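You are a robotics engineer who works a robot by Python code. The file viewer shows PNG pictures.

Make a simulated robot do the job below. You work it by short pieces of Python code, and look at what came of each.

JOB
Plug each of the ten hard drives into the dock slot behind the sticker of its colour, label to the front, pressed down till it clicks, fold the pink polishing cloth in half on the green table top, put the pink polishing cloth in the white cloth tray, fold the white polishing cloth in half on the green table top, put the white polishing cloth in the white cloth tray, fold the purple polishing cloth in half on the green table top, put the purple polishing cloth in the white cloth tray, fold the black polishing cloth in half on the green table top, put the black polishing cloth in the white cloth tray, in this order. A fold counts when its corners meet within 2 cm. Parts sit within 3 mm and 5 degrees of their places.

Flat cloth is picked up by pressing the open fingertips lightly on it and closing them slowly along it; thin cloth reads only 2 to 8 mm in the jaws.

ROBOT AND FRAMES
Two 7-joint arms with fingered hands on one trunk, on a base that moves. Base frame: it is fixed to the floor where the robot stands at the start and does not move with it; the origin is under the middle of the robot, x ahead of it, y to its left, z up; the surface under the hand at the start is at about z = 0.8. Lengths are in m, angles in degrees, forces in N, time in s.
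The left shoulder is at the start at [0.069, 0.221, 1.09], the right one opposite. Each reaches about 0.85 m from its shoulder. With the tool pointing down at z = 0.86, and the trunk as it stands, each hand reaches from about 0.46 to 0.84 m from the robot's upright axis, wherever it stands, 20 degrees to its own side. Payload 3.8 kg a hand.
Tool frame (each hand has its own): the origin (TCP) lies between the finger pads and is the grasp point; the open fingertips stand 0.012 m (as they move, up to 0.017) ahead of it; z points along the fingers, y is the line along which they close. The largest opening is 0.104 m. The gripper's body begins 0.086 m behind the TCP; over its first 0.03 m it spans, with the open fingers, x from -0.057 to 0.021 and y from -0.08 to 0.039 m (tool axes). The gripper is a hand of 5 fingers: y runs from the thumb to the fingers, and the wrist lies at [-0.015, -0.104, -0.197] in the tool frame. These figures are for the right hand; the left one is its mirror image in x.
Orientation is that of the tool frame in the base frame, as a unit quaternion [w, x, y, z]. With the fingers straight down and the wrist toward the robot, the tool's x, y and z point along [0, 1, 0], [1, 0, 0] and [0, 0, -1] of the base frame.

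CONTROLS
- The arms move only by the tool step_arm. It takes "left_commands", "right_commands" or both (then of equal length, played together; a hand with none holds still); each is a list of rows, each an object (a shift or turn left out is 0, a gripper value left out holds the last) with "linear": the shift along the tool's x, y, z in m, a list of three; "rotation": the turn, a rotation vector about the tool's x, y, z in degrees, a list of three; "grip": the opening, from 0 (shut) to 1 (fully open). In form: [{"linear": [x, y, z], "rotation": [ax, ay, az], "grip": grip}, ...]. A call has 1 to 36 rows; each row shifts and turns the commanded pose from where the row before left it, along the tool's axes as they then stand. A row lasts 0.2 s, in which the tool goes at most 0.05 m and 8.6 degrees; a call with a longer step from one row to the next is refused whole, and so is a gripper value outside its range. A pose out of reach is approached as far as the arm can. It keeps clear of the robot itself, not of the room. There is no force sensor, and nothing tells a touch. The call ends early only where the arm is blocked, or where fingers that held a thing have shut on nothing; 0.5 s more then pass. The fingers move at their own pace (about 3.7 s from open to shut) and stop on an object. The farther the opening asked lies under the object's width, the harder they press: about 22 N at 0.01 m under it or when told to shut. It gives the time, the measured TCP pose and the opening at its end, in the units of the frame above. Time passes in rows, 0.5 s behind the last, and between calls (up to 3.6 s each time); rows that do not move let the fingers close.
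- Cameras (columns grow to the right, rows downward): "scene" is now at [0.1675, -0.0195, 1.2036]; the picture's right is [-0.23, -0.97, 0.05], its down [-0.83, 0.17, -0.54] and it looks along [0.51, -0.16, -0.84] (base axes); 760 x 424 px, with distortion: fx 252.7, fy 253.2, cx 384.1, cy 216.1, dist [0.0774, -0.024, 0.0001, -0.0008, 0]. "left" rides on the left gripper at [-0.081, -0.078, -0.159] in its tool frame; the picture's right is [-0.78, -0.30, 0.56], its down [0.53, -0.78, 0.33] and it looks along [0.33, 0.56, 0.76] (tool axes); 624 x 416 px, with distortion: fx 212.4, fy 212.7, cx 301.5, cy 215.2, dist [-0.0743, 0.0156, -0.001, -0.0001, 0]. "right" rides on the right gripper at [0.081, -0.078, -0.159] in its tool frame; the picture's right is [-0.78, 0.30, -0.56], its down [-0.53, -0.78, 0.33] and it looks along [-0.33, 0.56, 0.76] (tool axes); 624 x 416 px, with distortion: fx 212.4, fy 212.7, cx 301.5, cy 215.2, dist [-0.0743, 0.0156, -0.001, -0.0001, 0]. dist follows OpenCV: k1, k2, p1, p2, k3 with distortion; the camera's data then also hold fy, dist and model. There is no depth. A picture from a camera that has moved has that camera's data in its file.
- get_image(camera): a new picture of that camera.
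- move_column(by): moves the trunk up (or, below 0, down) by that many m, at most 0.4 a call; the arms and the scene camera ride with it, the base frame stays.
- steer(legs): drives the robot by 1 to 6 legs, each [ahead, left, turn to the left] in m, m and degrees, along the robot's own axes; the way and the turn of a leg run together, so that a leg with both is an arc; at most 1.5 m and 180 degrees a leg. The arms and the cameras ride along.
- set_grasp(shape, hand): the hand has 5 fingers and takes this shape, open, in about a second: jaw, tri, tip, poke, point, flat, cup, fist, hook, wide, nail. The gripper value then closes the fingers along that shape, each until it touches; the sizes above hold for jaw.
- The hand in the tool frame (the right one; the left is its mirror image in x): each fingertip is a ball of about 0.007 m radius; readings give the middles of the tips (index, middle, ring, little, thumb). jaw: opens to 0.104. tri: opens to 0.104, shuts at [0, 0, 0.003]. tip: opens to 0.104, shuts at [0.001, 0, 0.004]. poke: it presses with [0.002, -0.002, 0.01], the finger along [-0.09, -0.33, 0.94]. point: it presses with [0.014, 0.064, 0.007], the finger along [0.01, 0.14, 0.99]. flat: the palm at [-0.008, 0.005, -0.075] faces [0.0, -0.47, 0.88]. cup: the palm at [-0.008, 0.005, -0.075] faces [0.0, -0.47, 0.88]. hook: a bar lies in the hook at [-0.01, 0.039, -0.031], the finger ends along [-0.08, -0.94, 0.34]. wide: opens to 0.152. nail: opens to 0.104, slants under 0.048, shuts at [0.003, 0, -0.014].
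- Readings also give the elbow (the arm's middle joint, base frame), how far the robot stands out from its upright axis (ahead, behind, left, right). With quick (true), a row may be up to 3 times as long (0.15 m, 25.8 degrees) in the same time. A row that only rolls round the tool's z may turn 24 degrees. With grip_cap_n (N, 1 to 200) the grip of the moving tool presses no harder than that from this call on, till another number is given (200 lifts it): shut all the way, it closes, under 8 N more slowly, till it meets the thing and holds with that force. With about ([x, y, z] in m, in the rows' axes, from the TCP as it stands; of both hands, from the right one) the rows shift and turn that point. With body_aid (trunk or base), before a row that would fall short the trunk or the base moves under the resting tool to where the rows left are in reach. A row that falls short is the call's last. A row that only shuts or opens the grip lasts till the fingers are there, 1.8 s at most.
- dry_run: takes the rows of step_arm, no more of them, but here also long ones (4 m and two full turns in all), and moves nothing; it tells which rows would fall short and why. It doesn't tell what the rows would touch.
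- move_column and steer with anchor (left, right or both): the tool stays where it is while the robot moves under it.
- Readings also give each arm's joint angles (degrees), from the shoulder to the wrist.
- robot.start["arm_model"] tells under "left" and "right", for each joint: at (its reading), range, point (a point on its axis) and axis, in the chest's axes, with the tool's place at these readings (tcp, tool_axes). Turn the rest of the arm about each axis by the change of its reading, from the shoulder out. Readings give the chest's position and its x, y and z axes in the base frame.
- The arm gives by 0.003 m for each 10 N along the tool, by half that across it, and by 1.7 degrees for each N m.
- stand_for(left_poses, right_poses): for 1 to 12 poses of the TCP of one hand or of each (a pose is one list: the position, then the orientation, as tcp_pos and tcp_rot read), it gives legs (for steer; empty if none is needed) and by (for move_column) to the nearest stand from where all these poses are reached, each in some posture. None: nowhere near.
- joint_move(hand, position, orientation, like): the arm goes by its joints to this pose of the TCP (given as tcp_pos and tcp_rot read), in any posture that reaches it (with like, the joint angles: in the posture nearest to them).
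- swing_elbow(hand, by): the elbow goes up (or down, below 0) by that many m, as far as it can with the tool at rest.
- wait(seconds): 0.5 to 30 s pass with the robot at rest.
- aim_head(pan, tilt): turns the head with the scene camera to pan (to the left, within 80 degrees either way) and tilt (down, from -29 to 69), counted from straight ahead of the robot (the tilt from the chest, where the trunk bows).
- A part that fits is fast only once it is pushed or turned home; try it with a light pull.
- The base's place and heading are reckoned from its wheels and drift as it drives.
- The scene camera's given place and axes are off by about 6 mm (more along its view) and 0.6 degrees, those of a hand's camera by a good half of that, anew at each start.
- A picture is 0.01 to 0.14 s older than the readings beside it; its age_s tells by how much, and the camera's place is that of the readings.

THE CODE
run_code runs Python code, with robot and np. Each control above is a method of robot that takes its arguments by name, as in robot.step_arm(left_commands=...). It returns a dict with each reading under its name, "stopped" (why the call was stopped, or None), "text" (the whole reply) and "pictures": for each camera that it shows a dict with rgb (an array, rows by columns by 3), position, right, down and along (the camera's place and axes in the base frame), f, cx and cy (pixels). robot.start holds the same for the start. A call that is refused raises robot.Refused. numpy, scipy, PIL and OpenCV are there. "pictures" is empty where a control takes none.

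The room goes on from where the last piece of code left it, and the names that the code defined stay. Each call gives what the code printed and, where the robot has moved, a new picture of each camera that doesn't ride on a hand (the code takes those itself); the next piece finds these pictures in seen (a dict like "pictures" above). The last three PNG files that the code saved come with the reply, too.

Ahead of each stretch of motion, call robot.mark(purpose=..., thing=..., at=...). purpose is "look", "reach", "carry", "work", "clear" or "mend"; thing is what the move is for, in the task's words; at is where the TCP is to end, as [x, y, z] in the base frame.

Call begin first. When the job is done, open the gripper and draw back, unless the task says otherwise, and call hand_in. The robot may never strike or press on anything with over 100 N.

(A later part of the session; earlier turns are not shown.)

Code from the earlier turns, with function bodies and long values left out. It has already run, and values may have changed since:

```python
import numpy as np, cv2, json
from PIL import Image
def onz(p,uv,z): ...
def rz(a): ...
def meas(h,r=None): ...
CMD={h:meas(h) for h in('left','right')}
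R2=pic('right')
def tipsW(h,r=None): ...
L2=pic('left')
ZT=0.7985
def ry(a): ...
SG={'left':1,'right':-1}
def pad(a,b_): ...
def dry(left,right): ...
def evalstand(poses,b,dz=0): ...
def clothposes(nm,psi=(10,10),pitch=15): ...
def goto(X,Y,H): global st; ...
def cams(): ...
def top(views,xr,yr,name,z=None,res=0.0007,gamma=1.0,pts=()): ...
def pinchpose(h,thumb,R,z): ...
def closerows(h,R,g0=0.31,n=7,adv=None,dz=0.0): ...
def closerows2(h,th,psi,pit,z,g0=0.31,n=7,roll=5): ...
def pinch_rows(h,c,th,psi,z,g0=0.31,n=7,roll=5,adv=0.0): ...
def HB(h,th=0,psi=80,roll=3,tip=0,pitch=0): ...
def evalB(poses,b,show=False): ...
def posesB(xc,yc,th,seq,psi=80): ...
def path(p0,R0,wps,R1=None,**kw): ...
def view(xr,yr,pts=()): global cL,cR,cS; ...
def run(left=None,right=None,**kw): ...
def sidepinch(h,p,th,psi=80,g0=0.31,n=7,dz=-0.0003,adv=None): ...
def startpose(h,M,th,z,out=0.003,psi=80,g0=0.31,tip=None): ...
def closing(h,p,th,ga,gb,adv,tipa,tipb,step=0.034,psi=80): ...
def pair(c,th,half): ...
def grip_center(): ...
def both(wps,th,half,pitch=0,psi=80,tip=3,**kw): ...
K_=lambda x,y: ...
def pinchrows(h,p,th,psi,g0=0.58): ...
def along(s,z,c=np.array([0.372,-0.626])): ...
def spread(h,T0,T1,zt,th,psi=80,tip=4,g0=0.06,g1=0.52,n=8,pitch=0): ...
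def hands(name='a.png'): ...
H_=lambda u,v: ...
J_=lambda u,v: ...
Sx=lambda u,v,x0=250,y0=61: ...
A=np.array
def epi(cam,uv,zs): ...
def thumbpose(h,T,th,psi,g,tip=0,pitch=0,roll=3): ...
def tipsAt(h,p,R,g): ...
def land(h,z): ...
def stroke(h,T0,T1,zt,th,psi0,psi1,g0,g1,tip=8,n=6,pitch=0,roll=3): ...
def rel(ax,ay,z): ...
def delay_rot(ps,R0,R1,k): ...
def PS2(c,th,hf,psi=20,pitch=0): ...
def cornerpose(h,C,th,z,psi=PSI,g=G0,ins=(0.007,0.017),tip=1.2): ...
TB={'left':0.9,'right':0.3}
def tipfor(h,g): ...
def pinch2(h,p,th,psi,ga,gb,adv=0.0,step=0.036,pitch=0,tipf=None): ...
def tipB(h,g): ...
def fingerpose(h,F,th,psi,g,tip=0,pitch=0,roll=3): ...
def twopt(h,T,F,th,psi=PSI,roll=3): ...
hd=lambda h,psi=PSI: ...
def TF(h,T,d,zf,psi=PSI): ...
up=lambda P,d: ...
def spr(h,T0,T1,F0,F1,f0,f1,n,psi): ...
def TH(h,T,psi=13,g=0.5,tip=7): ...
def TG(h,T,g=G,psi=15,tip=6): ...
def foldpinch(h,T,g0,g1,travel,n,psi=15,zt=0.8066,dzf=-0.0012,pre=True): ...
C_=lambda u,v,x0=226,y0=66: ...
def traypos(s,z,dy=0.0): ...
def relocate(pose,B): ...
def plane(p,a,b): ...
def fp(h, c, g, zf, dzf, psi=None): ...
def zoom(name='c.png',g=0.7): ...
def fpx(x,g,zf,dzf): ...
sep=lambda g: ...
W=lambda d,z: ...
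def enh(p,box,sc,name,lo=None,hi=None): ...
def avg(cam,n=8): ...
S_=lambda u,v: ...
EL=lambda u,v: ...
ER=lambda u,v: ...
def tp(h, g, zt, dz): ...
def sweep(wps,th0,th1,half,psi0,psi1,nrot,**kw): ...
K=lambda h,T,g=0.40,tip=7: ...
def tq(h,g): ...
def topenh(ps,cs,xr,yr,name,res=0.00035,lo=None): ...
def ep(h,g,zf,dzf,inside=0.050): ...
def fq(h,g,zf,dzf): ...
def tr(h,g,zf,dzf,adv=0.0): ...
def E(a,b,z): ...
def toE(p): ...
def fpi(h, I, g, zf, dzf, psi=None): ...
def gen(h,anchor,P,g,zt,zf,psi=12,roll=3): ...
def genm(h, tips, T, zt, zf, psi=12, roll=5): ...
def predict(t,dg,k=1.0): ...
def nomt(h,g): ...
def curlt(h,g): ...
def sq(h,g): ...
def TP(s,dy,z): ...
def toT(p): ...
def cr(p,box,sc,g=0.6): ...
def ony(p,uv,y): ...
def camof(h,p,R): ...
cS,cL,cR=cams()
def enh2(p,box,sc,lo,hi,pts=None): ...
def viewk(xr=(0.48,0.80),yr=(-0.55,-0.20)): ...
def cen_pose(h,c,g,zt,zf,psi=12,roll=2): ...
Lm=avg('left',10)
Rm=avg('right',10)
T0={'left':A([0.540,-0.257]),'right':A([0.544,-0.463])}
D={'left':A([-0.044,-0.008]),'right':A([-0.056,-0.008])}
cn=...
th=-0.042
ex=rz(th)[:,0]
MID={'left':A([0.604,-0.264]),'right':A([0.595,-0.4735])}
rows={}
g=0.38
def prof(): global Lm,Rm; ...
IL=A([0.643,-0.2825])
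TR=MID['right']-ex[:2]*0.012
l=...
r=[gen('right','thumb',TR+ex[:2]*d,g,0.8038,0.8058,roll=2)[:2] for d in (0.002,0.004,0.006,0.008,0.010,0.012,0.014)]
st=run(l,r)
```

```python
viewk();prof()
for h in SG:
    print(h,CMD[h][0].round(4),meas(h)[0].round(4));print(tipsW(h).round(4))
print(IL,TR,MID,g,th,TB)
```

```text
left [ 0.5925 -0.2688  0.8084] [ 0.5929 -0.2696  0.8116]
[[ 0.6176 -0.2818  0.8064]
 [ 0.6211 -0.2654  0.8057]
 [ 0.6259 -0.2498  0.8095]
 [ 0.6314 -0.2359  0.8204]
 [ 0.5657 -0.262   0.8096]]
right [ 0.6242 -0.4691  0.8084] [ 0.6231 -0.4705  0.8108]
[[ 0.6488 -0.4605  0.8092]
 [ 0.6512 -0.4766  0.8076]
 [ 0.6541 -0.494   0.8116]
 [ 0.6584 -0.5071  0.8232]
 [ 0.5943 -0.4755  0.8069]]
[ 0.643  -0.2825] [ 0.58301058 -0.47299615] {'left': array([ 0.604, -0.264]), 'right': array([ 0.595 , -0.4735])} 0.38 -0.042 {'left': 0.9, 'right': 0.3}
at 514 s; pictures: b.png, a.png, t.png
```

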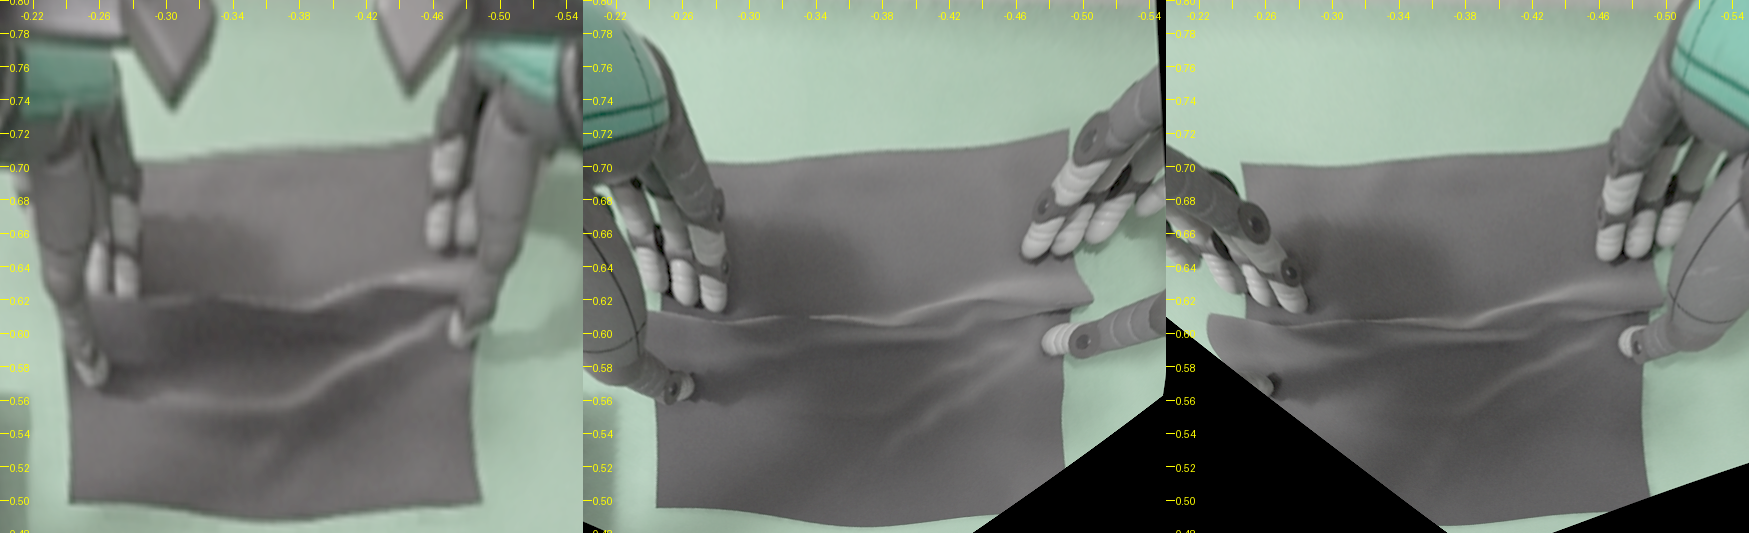

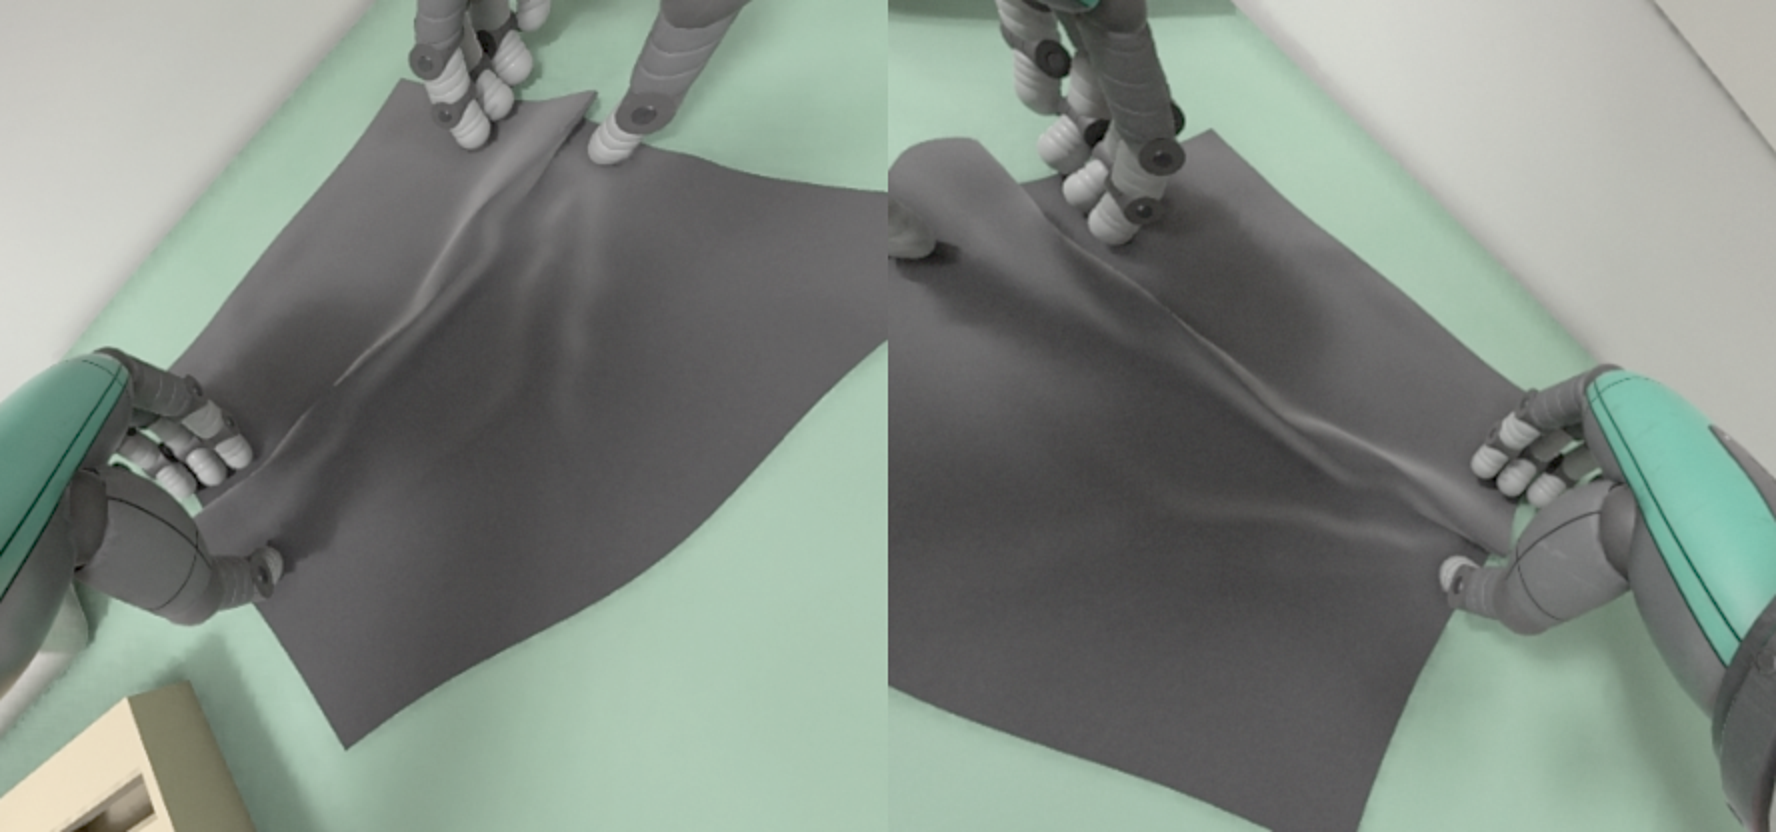

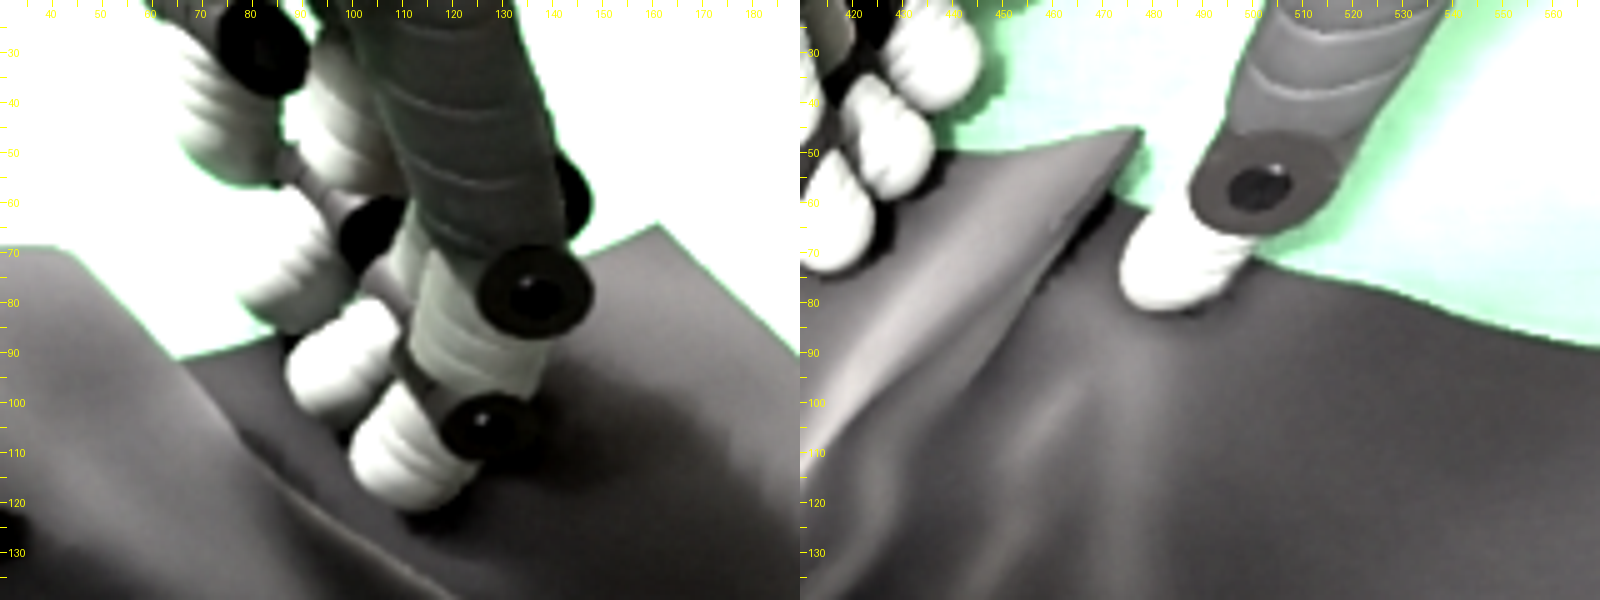

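```python
robot.mark(purpose='reach',thing='black polishing cloth',at=[0.61,-0.37,0.811])
L=[cen_pose('left',(0.595,-0.2688),0.36,0.8098,0.8062),cen_pose('left',(0.597,-0.2688),0.32,0.8098,0.8075),cen_pose('left',(0.5975,-0.2688),0.30,0.8098,0.8075)]
pR0=CMD['right'][0].copy()
print(gen('right','thumb',(0.5943,-0.4755),0.38,0.8038,0.8065,roll=2)[0].round(4),pR0.round(4))
from scipy.spatial.transform import Rotation as Rot
for zt,zf,roll in [(0.8038,0.8065,2),(0.8038,0.8075,2),(0.8038,0.8065,1),(0.8038,0.8065,3),(0.8035,0.807,2)]:
    p,R,_=gen('right','thumb',(0.5943,-0.4755),0.38,zt,zf,roll=roll)
    print(zt,zf,roll,p.round(4),np.degrees(Rot.from_matrix(R.T@CMD['right'][1]).as_rotvec()).round(2))
for q in L: print(q[0].round(4),np.degrees(Rot.from_matrix(q[1].T@CMD['left'][1]).as_rotvec()).round(2))
print(st['left_opening'] if 'left_opening' in st else [k for k in st])
```

```text
[ 0.6214 -0.471   0.8087] [ 0.6242 -0.4691  0.8084]
0.8038 0.8065 2 [ 0.6214 -0.471   0.8087] [0.73 0.   0.03]
0.8038 0.8075 2 [ 0.6213 -0.471   0.8092] [ 1.77 -0.    0.06]
0.8038 0.8065 1 [ 0.6214 -0.471   0.8087] [0.73 1.   0.02]
0.8038 0.8065 3 [ 0.6214 -0.4711  0.8087] [ 0.73 -1.    0.03]
0.8035 0.807 2 [ 0.6213 -0.471   0.8088] [1.56 0.   0.05]
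[ 0.595  -0.2688  0.8115] [ 1.66  0.   -0.06]
[ 0.597  -0.2688  0.8122] [ 2.95  0.   -0.1 ]
[ 0.5975 -0.2688  0.8122] [ 2.88  0.   -0.1 ]
0.039
at 514 s; pictures: none, as the robot has not moved
```

```python
Rr=[gen('right','thumb',(0.5995,-0.4737),0.355,0.8038,0.8070,roll=2),gen('right','thumb',(0.6025,-0.4737),0.325,0.8038,0.8070,roll=2),gen('right','thumb',(0.605,-0.4737),0.30,0.8038,0.8070,roll=2)]
r=run(L,Rr);print(r['stopped'])
viewk();prof()
for h in SG:
    print(h,CMD[h][0].round(4),meas(h)[0].round(4),st[h+'_opening']);print(tipsW(h).round(4))
```

```text
left t 515.3 at [ 0.5964 -0.2696  0.8134] meas-cmd mm [-1.1 -0.8  1.2] deg [ 0.2 -0.   0. ] open 0.0317 q [92.9, 43.2, -91.0, 99.1, 54.7, -58.7, 54.4]
right t 515.3 at [ 0.6275 -0.4711  0.8111] meas-cmd mm [-0.4 -1.2  2.2] deg [-0.   0.1 -0. ] open 0.0317 q [83.0, 39.6, -80.0, 92.9, 45.9, -56.4, 49.9]
None
left [ 0.5975 -0.2688  0.8122] [ 0.5964 -0.2696  0.8134] 0.0317
[[ 0.6171 -0.2813  0.809 ]
 [ 0.6207 -0.2637  0.8083]
 [ 0.6243 -0.2481  0.812 ]
 [ 0.6286 -0.2342  0.8231]
 [ 0.5769 -0.2651  0.8112]]
right [ 0.6279 -0.4699  0.8089] [ 0.6275 -0.4711  0.8111] 0.0317
[[ 0.6464 -0.4619  0.8093]
 [ 0.6518 -0.4781  0.8099]
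 [ 0.6503 -0.4956  0.8121]
 [ 0.6544 -0.5091  0.8239]
 [ 0.6059 -0.4745  0.8068]]
at 516 s; pictures: scene, b.png, a.png, t.png
```

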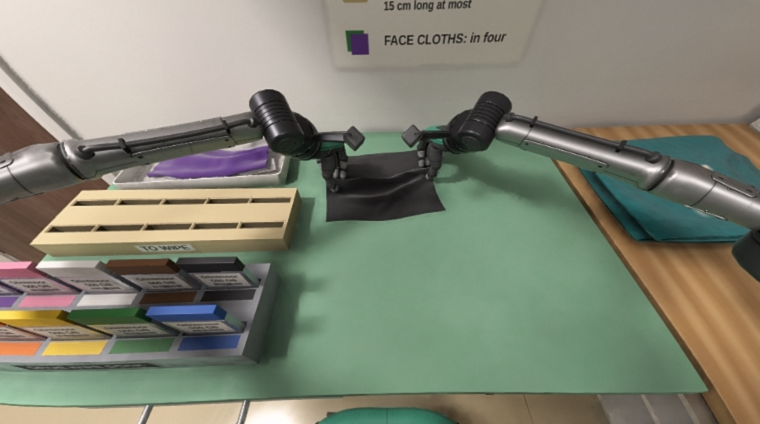

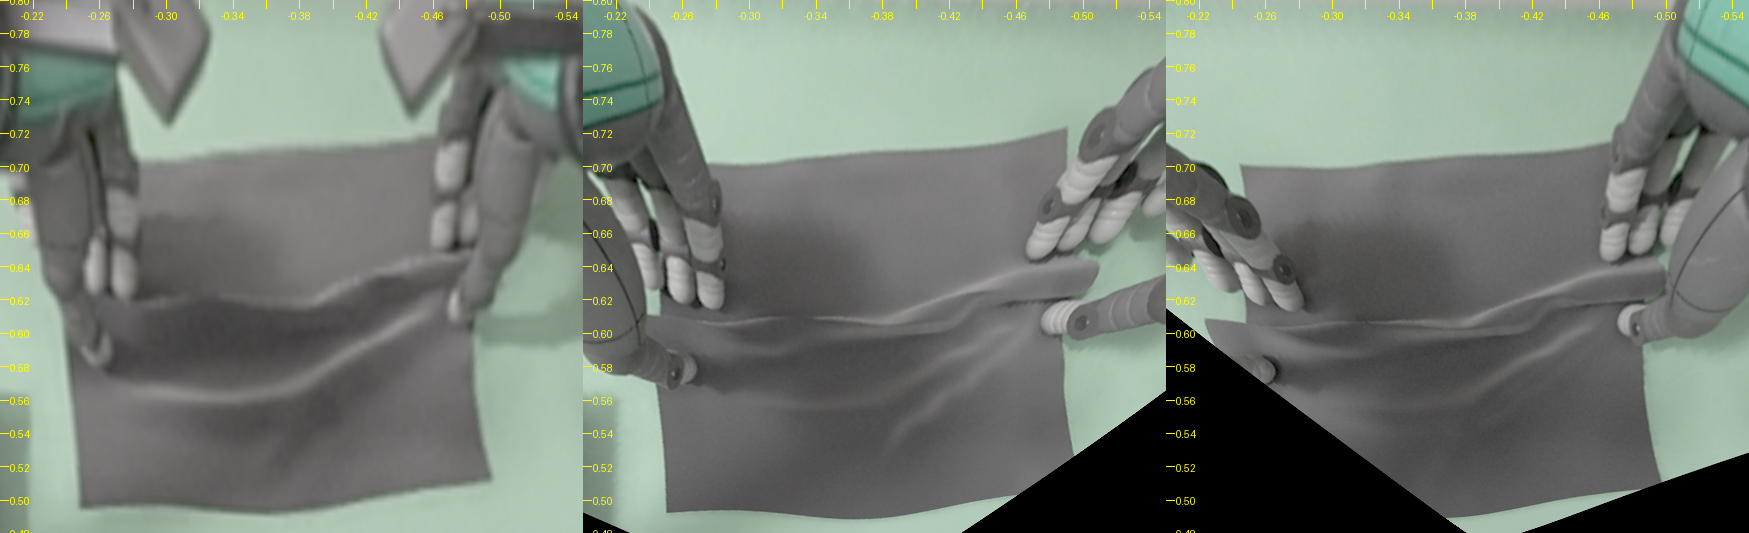

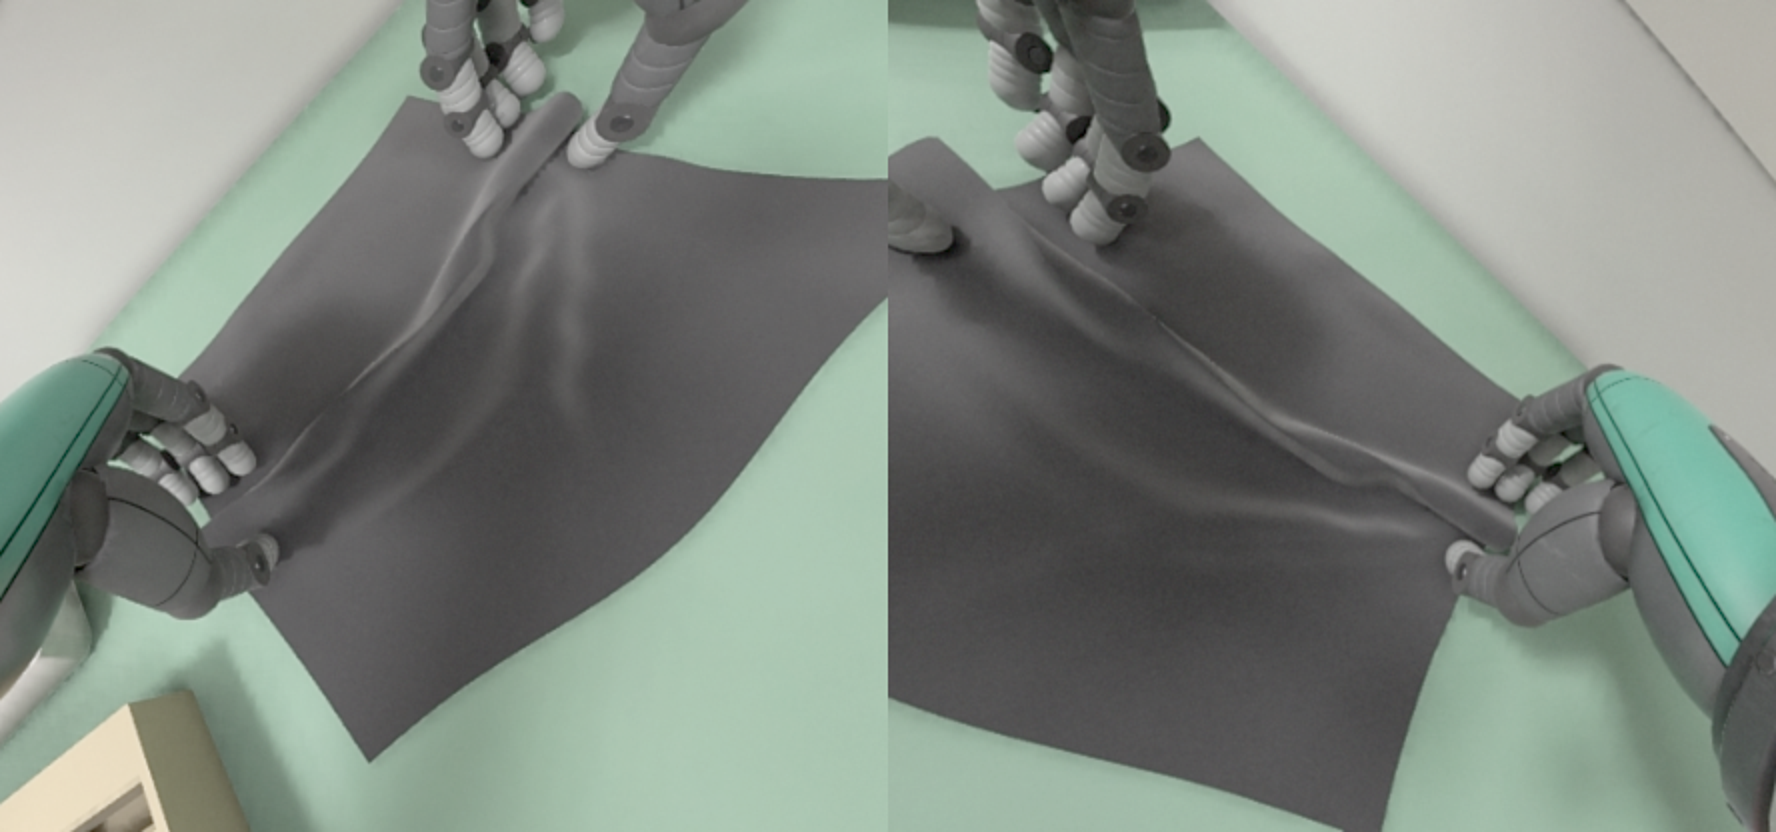

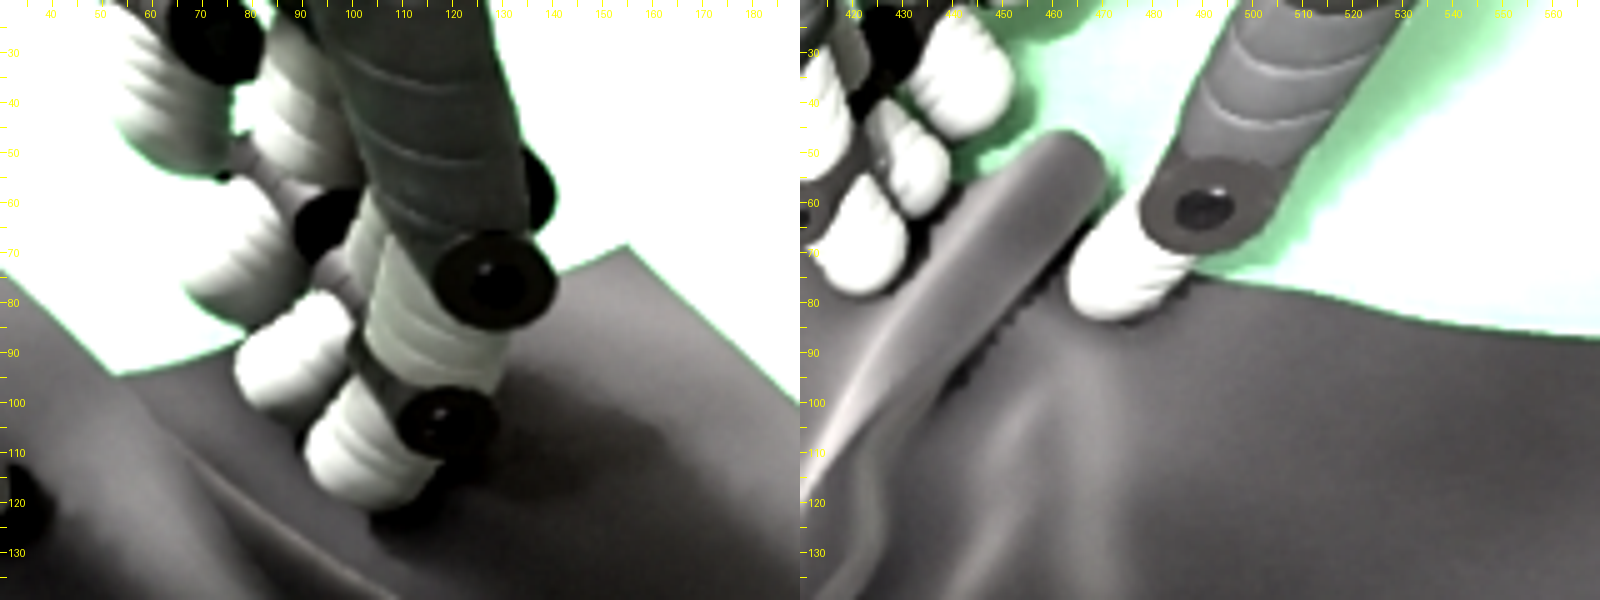

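```python
gs=[0.25,0.20,0.15]
L=[cen_pose('left',(0.598,-0.2688),g_,0.8088,0.8062) for g_ in gs]
Rr=[cen_pose('right',(x,-0.4699),g_,0.8045,0.8068) for x,g_ in zip([0.6255,0.6235,0.622],gs)]
r=run(L,Rr);print(r['stopped'])
viewk();prof()
for h in SG:
    print(h,CMD[h][0].round(4),meas(h)[0].round(4),st[h+'_opening']);print(tipsW(h).round(4))
```

```text
left t 516.8 at [ 0.5977 -0.2696  0.8118] meas-cmd mm [-0.3 -0.8  0.8] deg [-0.1  0.1 -0. ] open 0.0164 q [93.0, 42.6, -90.8, 97.8, 56.5, -59.1, 53.1]
right t 516.8 at [ 0.6225 -0.4708  0.8087] meas-cmd mm [ 0.5 -0.9 -0.5] deg [ 0.3  0.  -0. ] open 0.0159 q [82.1, 40.9, -79.9, 95.1, 43.8, -55.8, 51.7]
None
left [ 0.598  -0.2688  0.811 ] [ 0.5977 -0.2696  0.8118] 0.0164
[[ 0.6077 -0.2789  0.8086]
 [ 0.6142 -0.2622  0.8071]
 [ 0.6186 -0.2456  0.8104]
 [ 0.6247 -0.2313  0.8219]
 [ 0.5886 -0.2669  0.8114]]
right [ 0.622  -0.4699  0.8092] [ 0.6225 -0.4708  0.8087] 0.0159
[[ 0.6316 -0.4629  0.8082]
 [ 0.6369 -0.4794  0.8063]
 [ 0.6372 -0.4971  0.8086]
 [ 0.6412 -0.5113  0.8199]
 [ 0.6185 -0.4709  0.8091]]
at 517 s; pictures: scene, b.png, a.png, t.png
```

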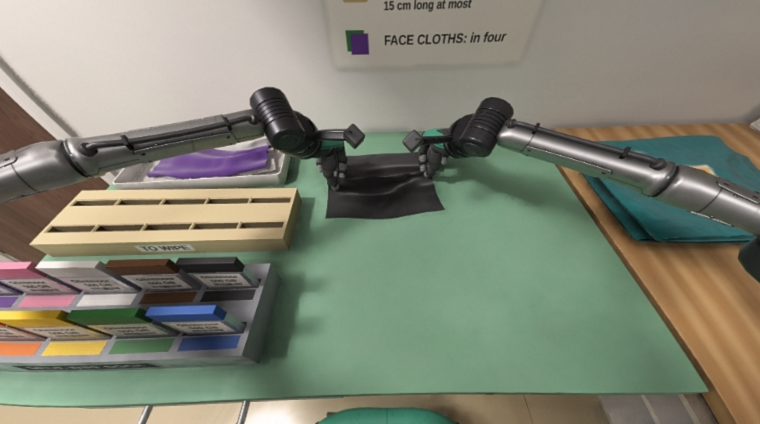

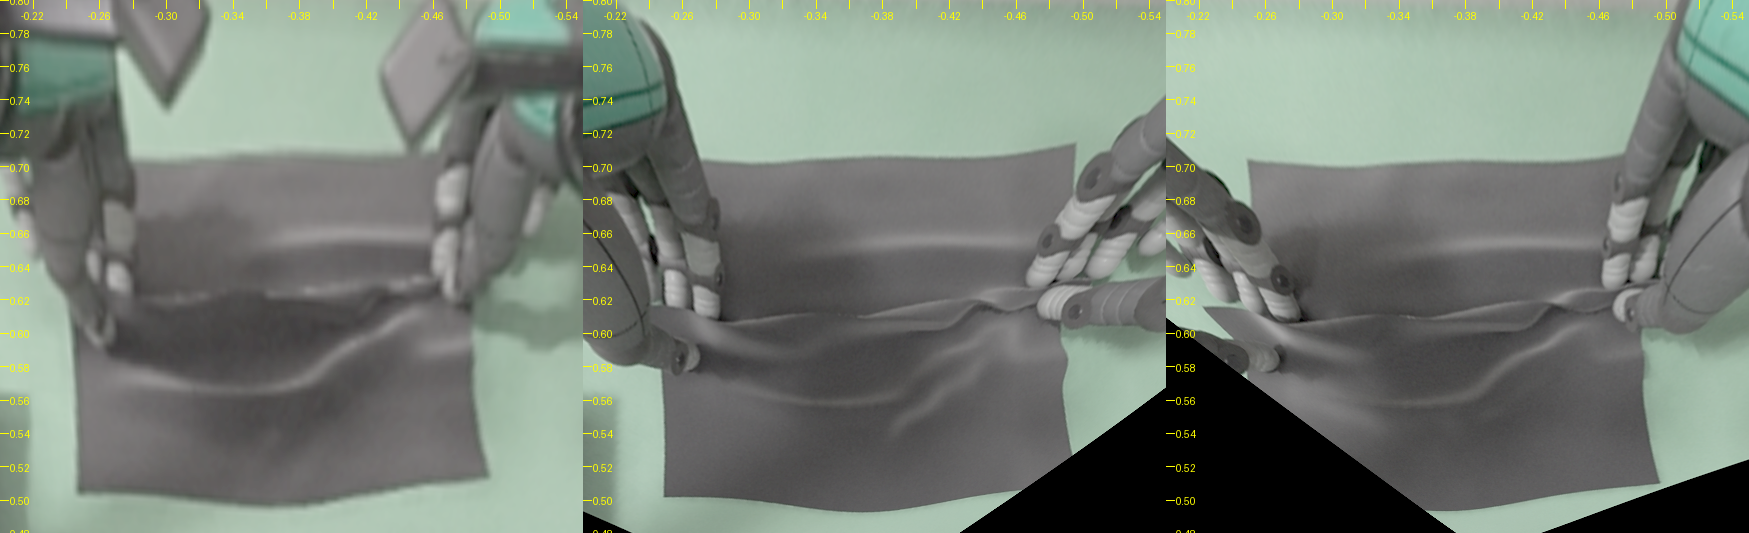

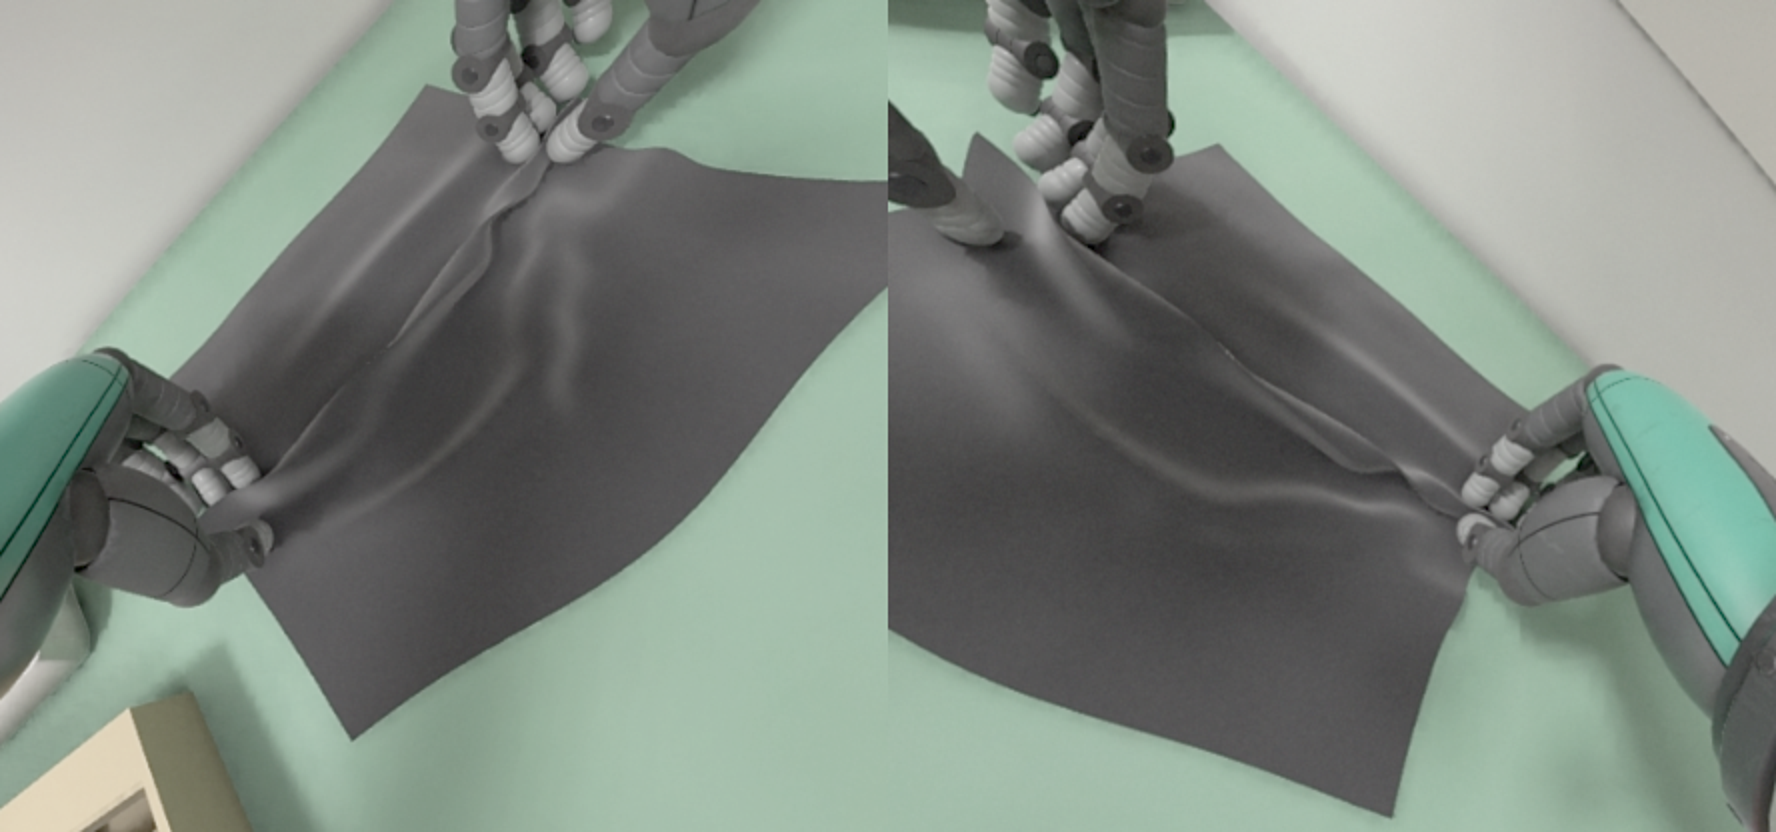

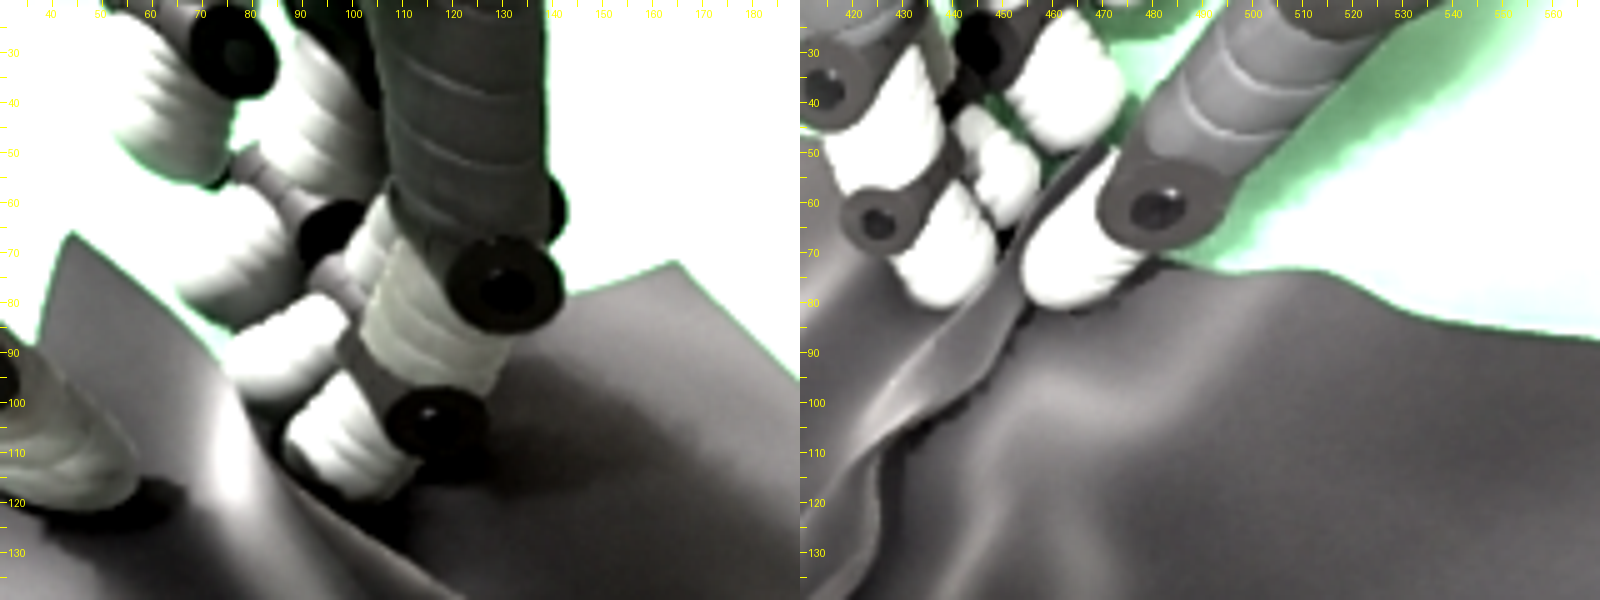

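```python
L=[cen_pose('left',(0.599,-0.2688),0.10,0.8083,0.8062)]+[cen_pose('left',(0.5995,-0.2688),0.05,0.8083,0.8062)]
L+= [(L[-1][0],L[-1][1],0.0)]
Rr=[(CMD['right'][0],CMD['right'][1],0.10),(CMD['right'][0],CMD['right'][1],0.05),(CMD['right'][0],CMD['right'][1],0.0)]
r=run(L,Rr);print(r['stopped'])
for h in SG:
    print(h,CMD[h][0].round(4),meas(h)[0].round(4),st[h+'_opening']);print(tipsW(h).round(4))
robot.mark(purpose='work',thing='black polishing cloth',at=[0.61,-0.37,0.85])
up={h:[(CMD[h][0]+A([0,0,z]),CMD[h][1]) for z in (0.004,0.012,0.024,0.036)] for h in SG}
r=run(up['left'],up['right']);print(r['stopped'])
viewk();prof()
```

```text
left t 518.8 at [ 0.5993 -0.2694  0.8114] meas-cmd mm [-0.2 -0.6  0.6] deg [ 0.5  0.1 -0.1] open 0.0037 q [93.0, 42.1, -90.8, 97.0, 56.7, -59.4, 52.6]
right t 518.8 at [ 0.6223 -0.4709  0.8095] meas-cmd mm [ 0.3 -1.   0.3] deg [ 0.3 -0.1 -0. ] open 0.0052 q [82.1, 40.9, -79.9, 95.1, 43.8, -55.8, 51.8]
None
left [ 0.5995 -0.2688  0.8108] [ 0.5993 -0.2694  0.8114] 0.0037
[[ 0.6063 -0.2781  0.8073]
 [ 0.6085 -0.2613  0.8069]
 [ 0.6105 -0.2431  0.8103]
 [ 0.6167 -0.229   0.822 ]
 [ 0.5945 -0.2676  0.8099]]
right [ 0.622  -0.4699  0.8092] [ 0.6223 -0.4709  0.8095] 0.0052
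[[ 0.6298 -0.4642  0.808 ]
 [ 0.6338 -0.4801  0.8079]
 [ 0.6323 -0.4969  0.8095]
 [ 0.6354 -0.5128  0.8195]
 [ 0.6175 -0.4718  0.8082]]
left t 520.1 at [ 0.5991 -0.2695  0.8475] meas-cmd mm [-0.4 -0.7  0.7] deg [ 0.5  0.1 -0. ] open 0.0032 q [95.6, 42.6, -88.5, 98.3, 60.0, -63.1, 51.0]
right t 520.1 at [ 0.6223 -0.4706  0.8445] meas-cmd mm [ 0.3 -0.7 -0.7] deg [ 0.3 -0.1 -0. ] open 0.0016 q [85.6, 41.5, -79.1, 96.6, 47.5, -58.8, 50.6]
None
at 520 s; pictures: scene, b.png, a.png, t.png
```

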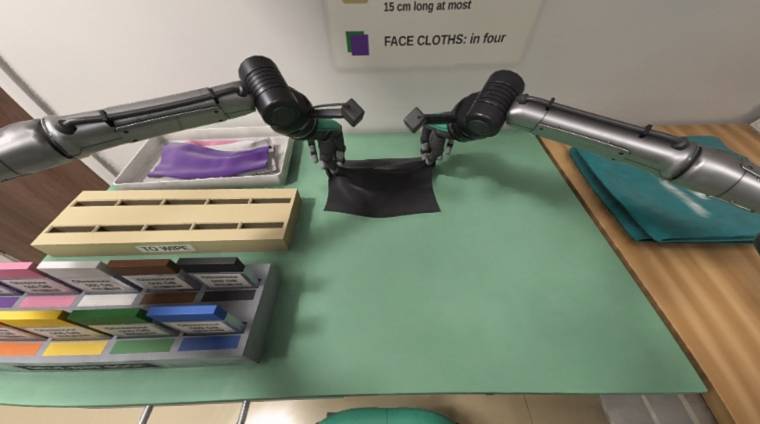

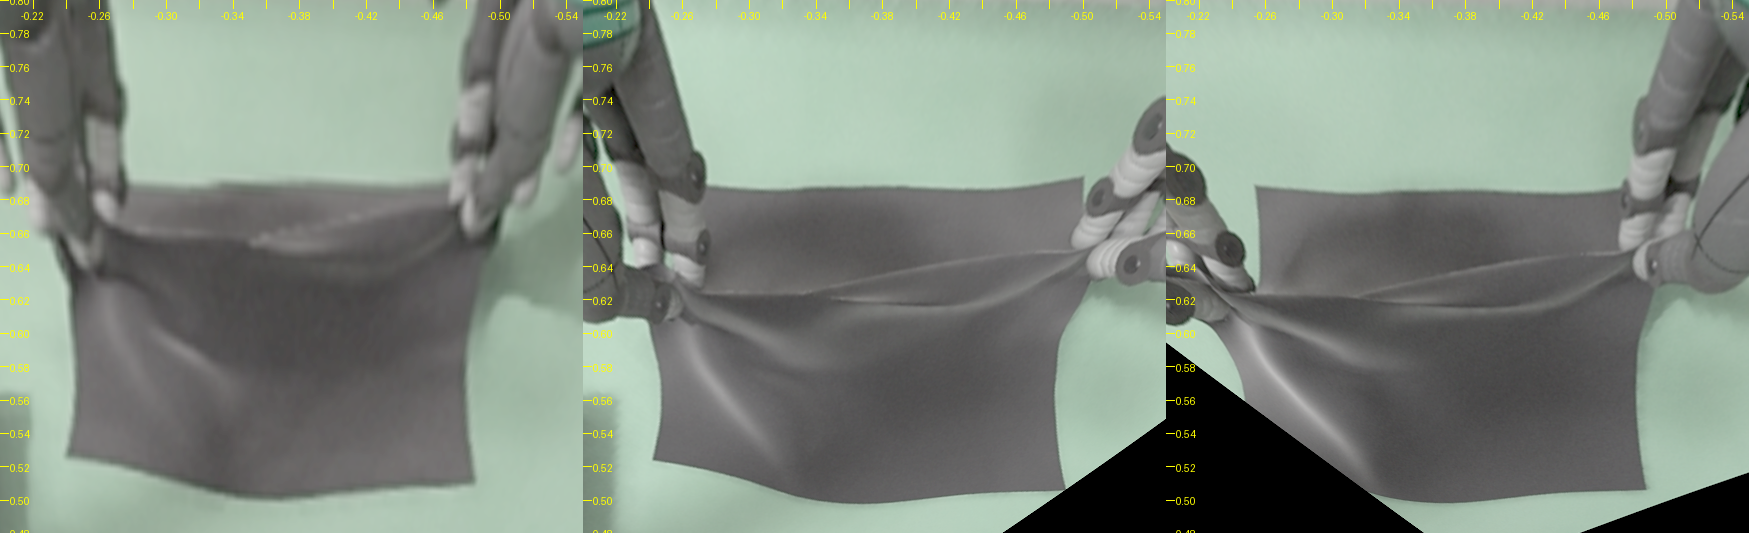

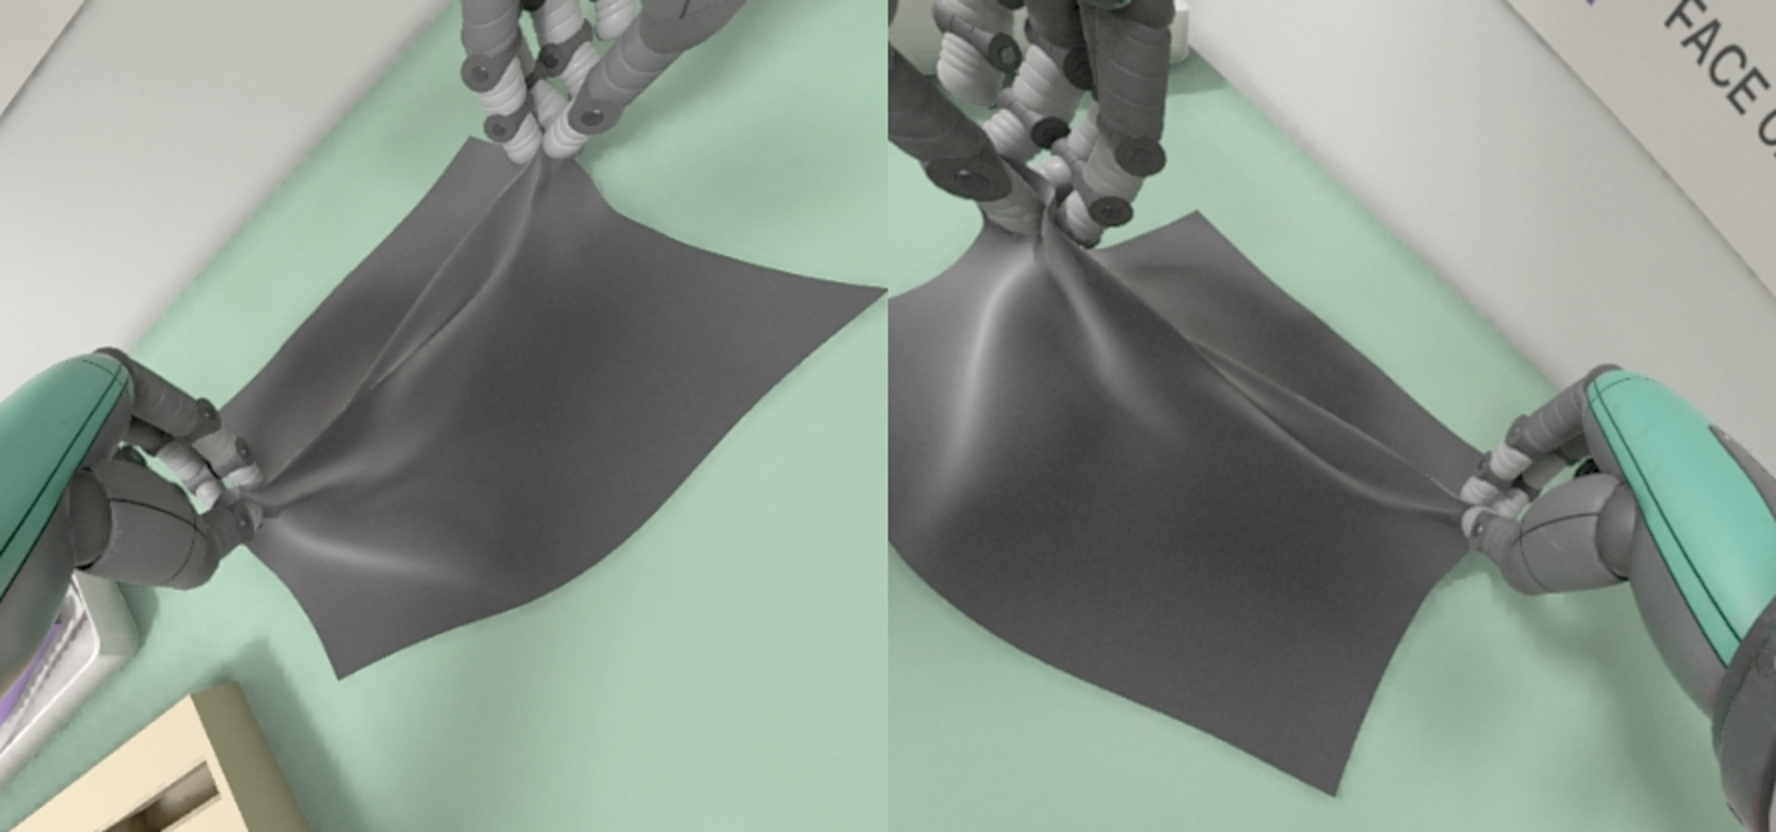

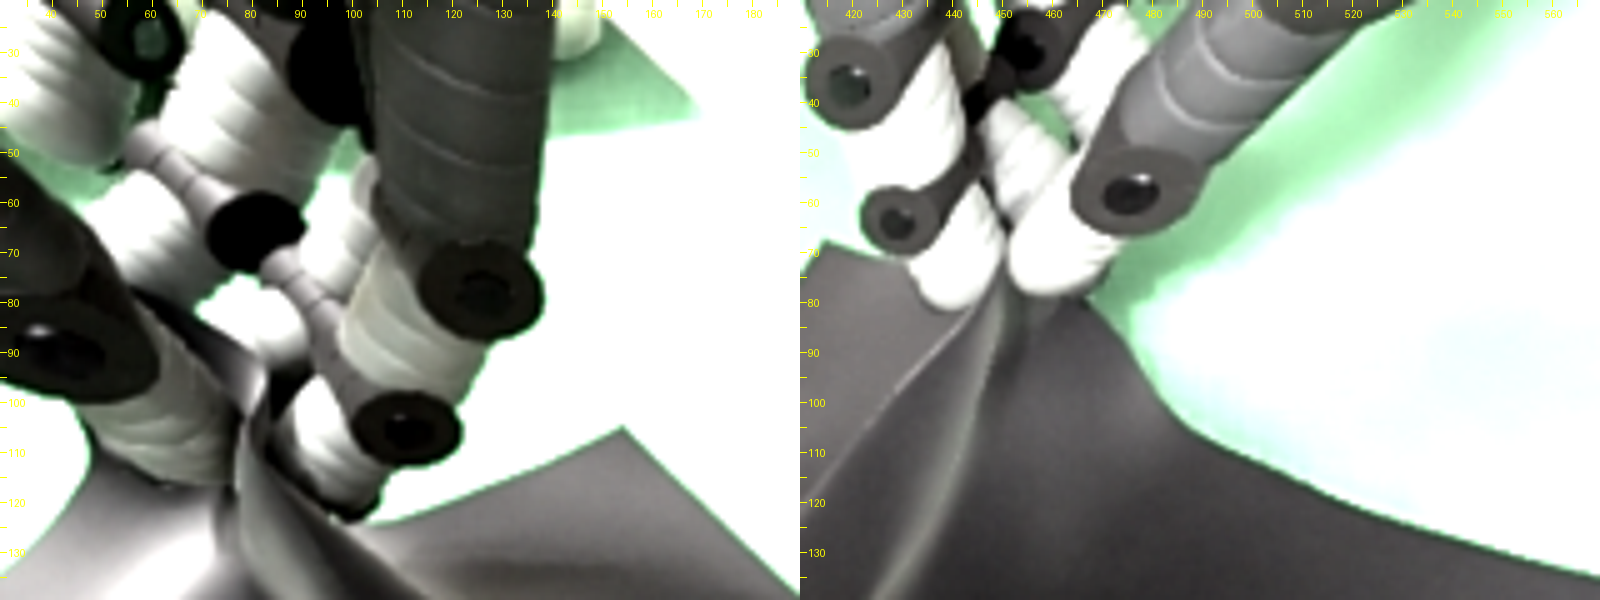

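```python
c0,half=grip_center();print(c0,half)
for h in SG: print(h,CMD[h][0].round(4),np.degrees(Rot.from_matrix(HB(h,th,12,tip=0).T@CMD[h][1]).as_rotvec()).round(1))
print([(j['range']) for j in robot.start['arm_model']['left']['joints']] if 'joints' in robot.start['arm_model']['left'] else robot.start['arm_model']['left'])
```

```text
[ 0.61075    -0.36935     0.84598769] 0.10118047883865607
left [ 0.5995 -0.2688  0.8468] [ 2.4  1.  -0.1]
right [ 0.622  -0.4699  0.8452] [-6.3 -1.  -0.3]
{'at': [61.18, 48.52, -11.36, 124.91, 57.59, -115.04, 36.59], 'range': [[-66.0, 170.0], [-23.0, 147.0], [-147.0, 147.0], [2.0, 144.0], [-164.0, 164.0], [-115.0, 115.0], [-172.0, 172.0]], 'point': [[0.0396, 0.152, 0.0002], [0.0396, 0.2211, 0.0002], [0.0905, 0.2867, -0.0277], [0.2269, 0.436, -0.0697], [0.2681, 0.3957, 0.0229], [0.304, 0.2762, 0.2078], [0.3453, 0.2758, 0.1714]], 'axis': [[0.0, -1.0, 0.0], [0.4818, 0.0, 0.8763], [-0.5804, -0.7492, 0.3191], [0.5487, -0.6494, -0.5265], [-0.1612, 0.5358, -0.8288], [-0.3984, -0.8037, -0.442], [-0.7499, 0.0078, 0.6616]], 'slides': [False, False, False, False, False, False, False], 'tcp': [0.4459, 0.2594, 0.0356], 'tool_axes': [[0.005, 1.0, -0.0062], [0.9796, -0.0036, 0.2007], [0.2007, -0.0071, -0.9796]]}
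at 520 s; pictures: none, as the robot has not moved
```

```python
tl=np.radians(-10.0);half=0.1008
def hands_path(wps,t0,t1,half,R1,**kw):
    c0,_=grip_center();ps=path(c0,np.eye(3),[A(w) for w in wps],**kw);N=len(ps);out={h:[] for h in SG}
    for i,q in enumerate(ps):
        f=(i+1)/N;P=pair(q[0],t0+(t1-t0)*f,half)
        for h in SG:
            rv=Rot.from_matrix(CMD[h][1].T@R1[h]).as_rotvec()
            out[h].append((P[h],CMD[h][1]@Rot.from_rotvec(rv*f).as_matrix()))
    return out
d=CMD['left'][0]-CMD['right'][0];t0=np.arctan2(-d[0],d[1]);print(np.degrees(t0))
R1={h:HB(h,np.radians(-6),12,tip=0) for h in SG}
up=hands_path([(0.620,-0.372,0.92),(0.695,-0.395,0.968)],t0,tl,half,R1,v=0.10,a=0.25,rad=0.04)
print(len(up['left']))
lay={h:[(pair(w,tl,half)[h],R1[h]) for w in [(0.69,-0.395,0.94),(0.65,-0.395,0.89),(0.60,-0.395,0.84),(0.578,-0.395,0.812)]] for h in SG}
ok=dry(up['left']+lay['left'],up['right']+lay['right'])
if ok:
    robot.mark(purpose='work',thing='black polishing cloth',at=[0.695,-0.395,0.968])
    r=run(up['left'],up['right']);print(r['stopped'])
    view((0.55,0.80),(-0.56,-0.22))
    a=np.hstack([L2['rgb'][:,180:],R2['rgb'][:,:444]]);Image.fromarray((255*(a/255.)**0.55).astype(np.uint8)).resize((1776,832),Image.BICUBIC).save('a.png')
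```

```text
6.383967163782856
10
every row is in reach
left t 522.6 at [ 0.7119 -0.2968  0.9688] meas-cmd mm [-0.6 -1.1  0.8] deg [ 0.3 -0.1  0. ] open 0.0032 q [104.6, 23.1, -80.4, 61.3, 74.3, -65.4, 25.4]
right t 522.6 at [ 0.6773 -0.4958  0.9679] meas-cmd mm [-0.2 -1.5 -0.1] deg [ 0.2 -0.4 -0.1] open 0.0016 q [98.3, 31.6, -71.6, 74.8, 64.3, -72.0, 34.7]
None
at 523 s; pictures: scene, b.png, c.png, a.png
```

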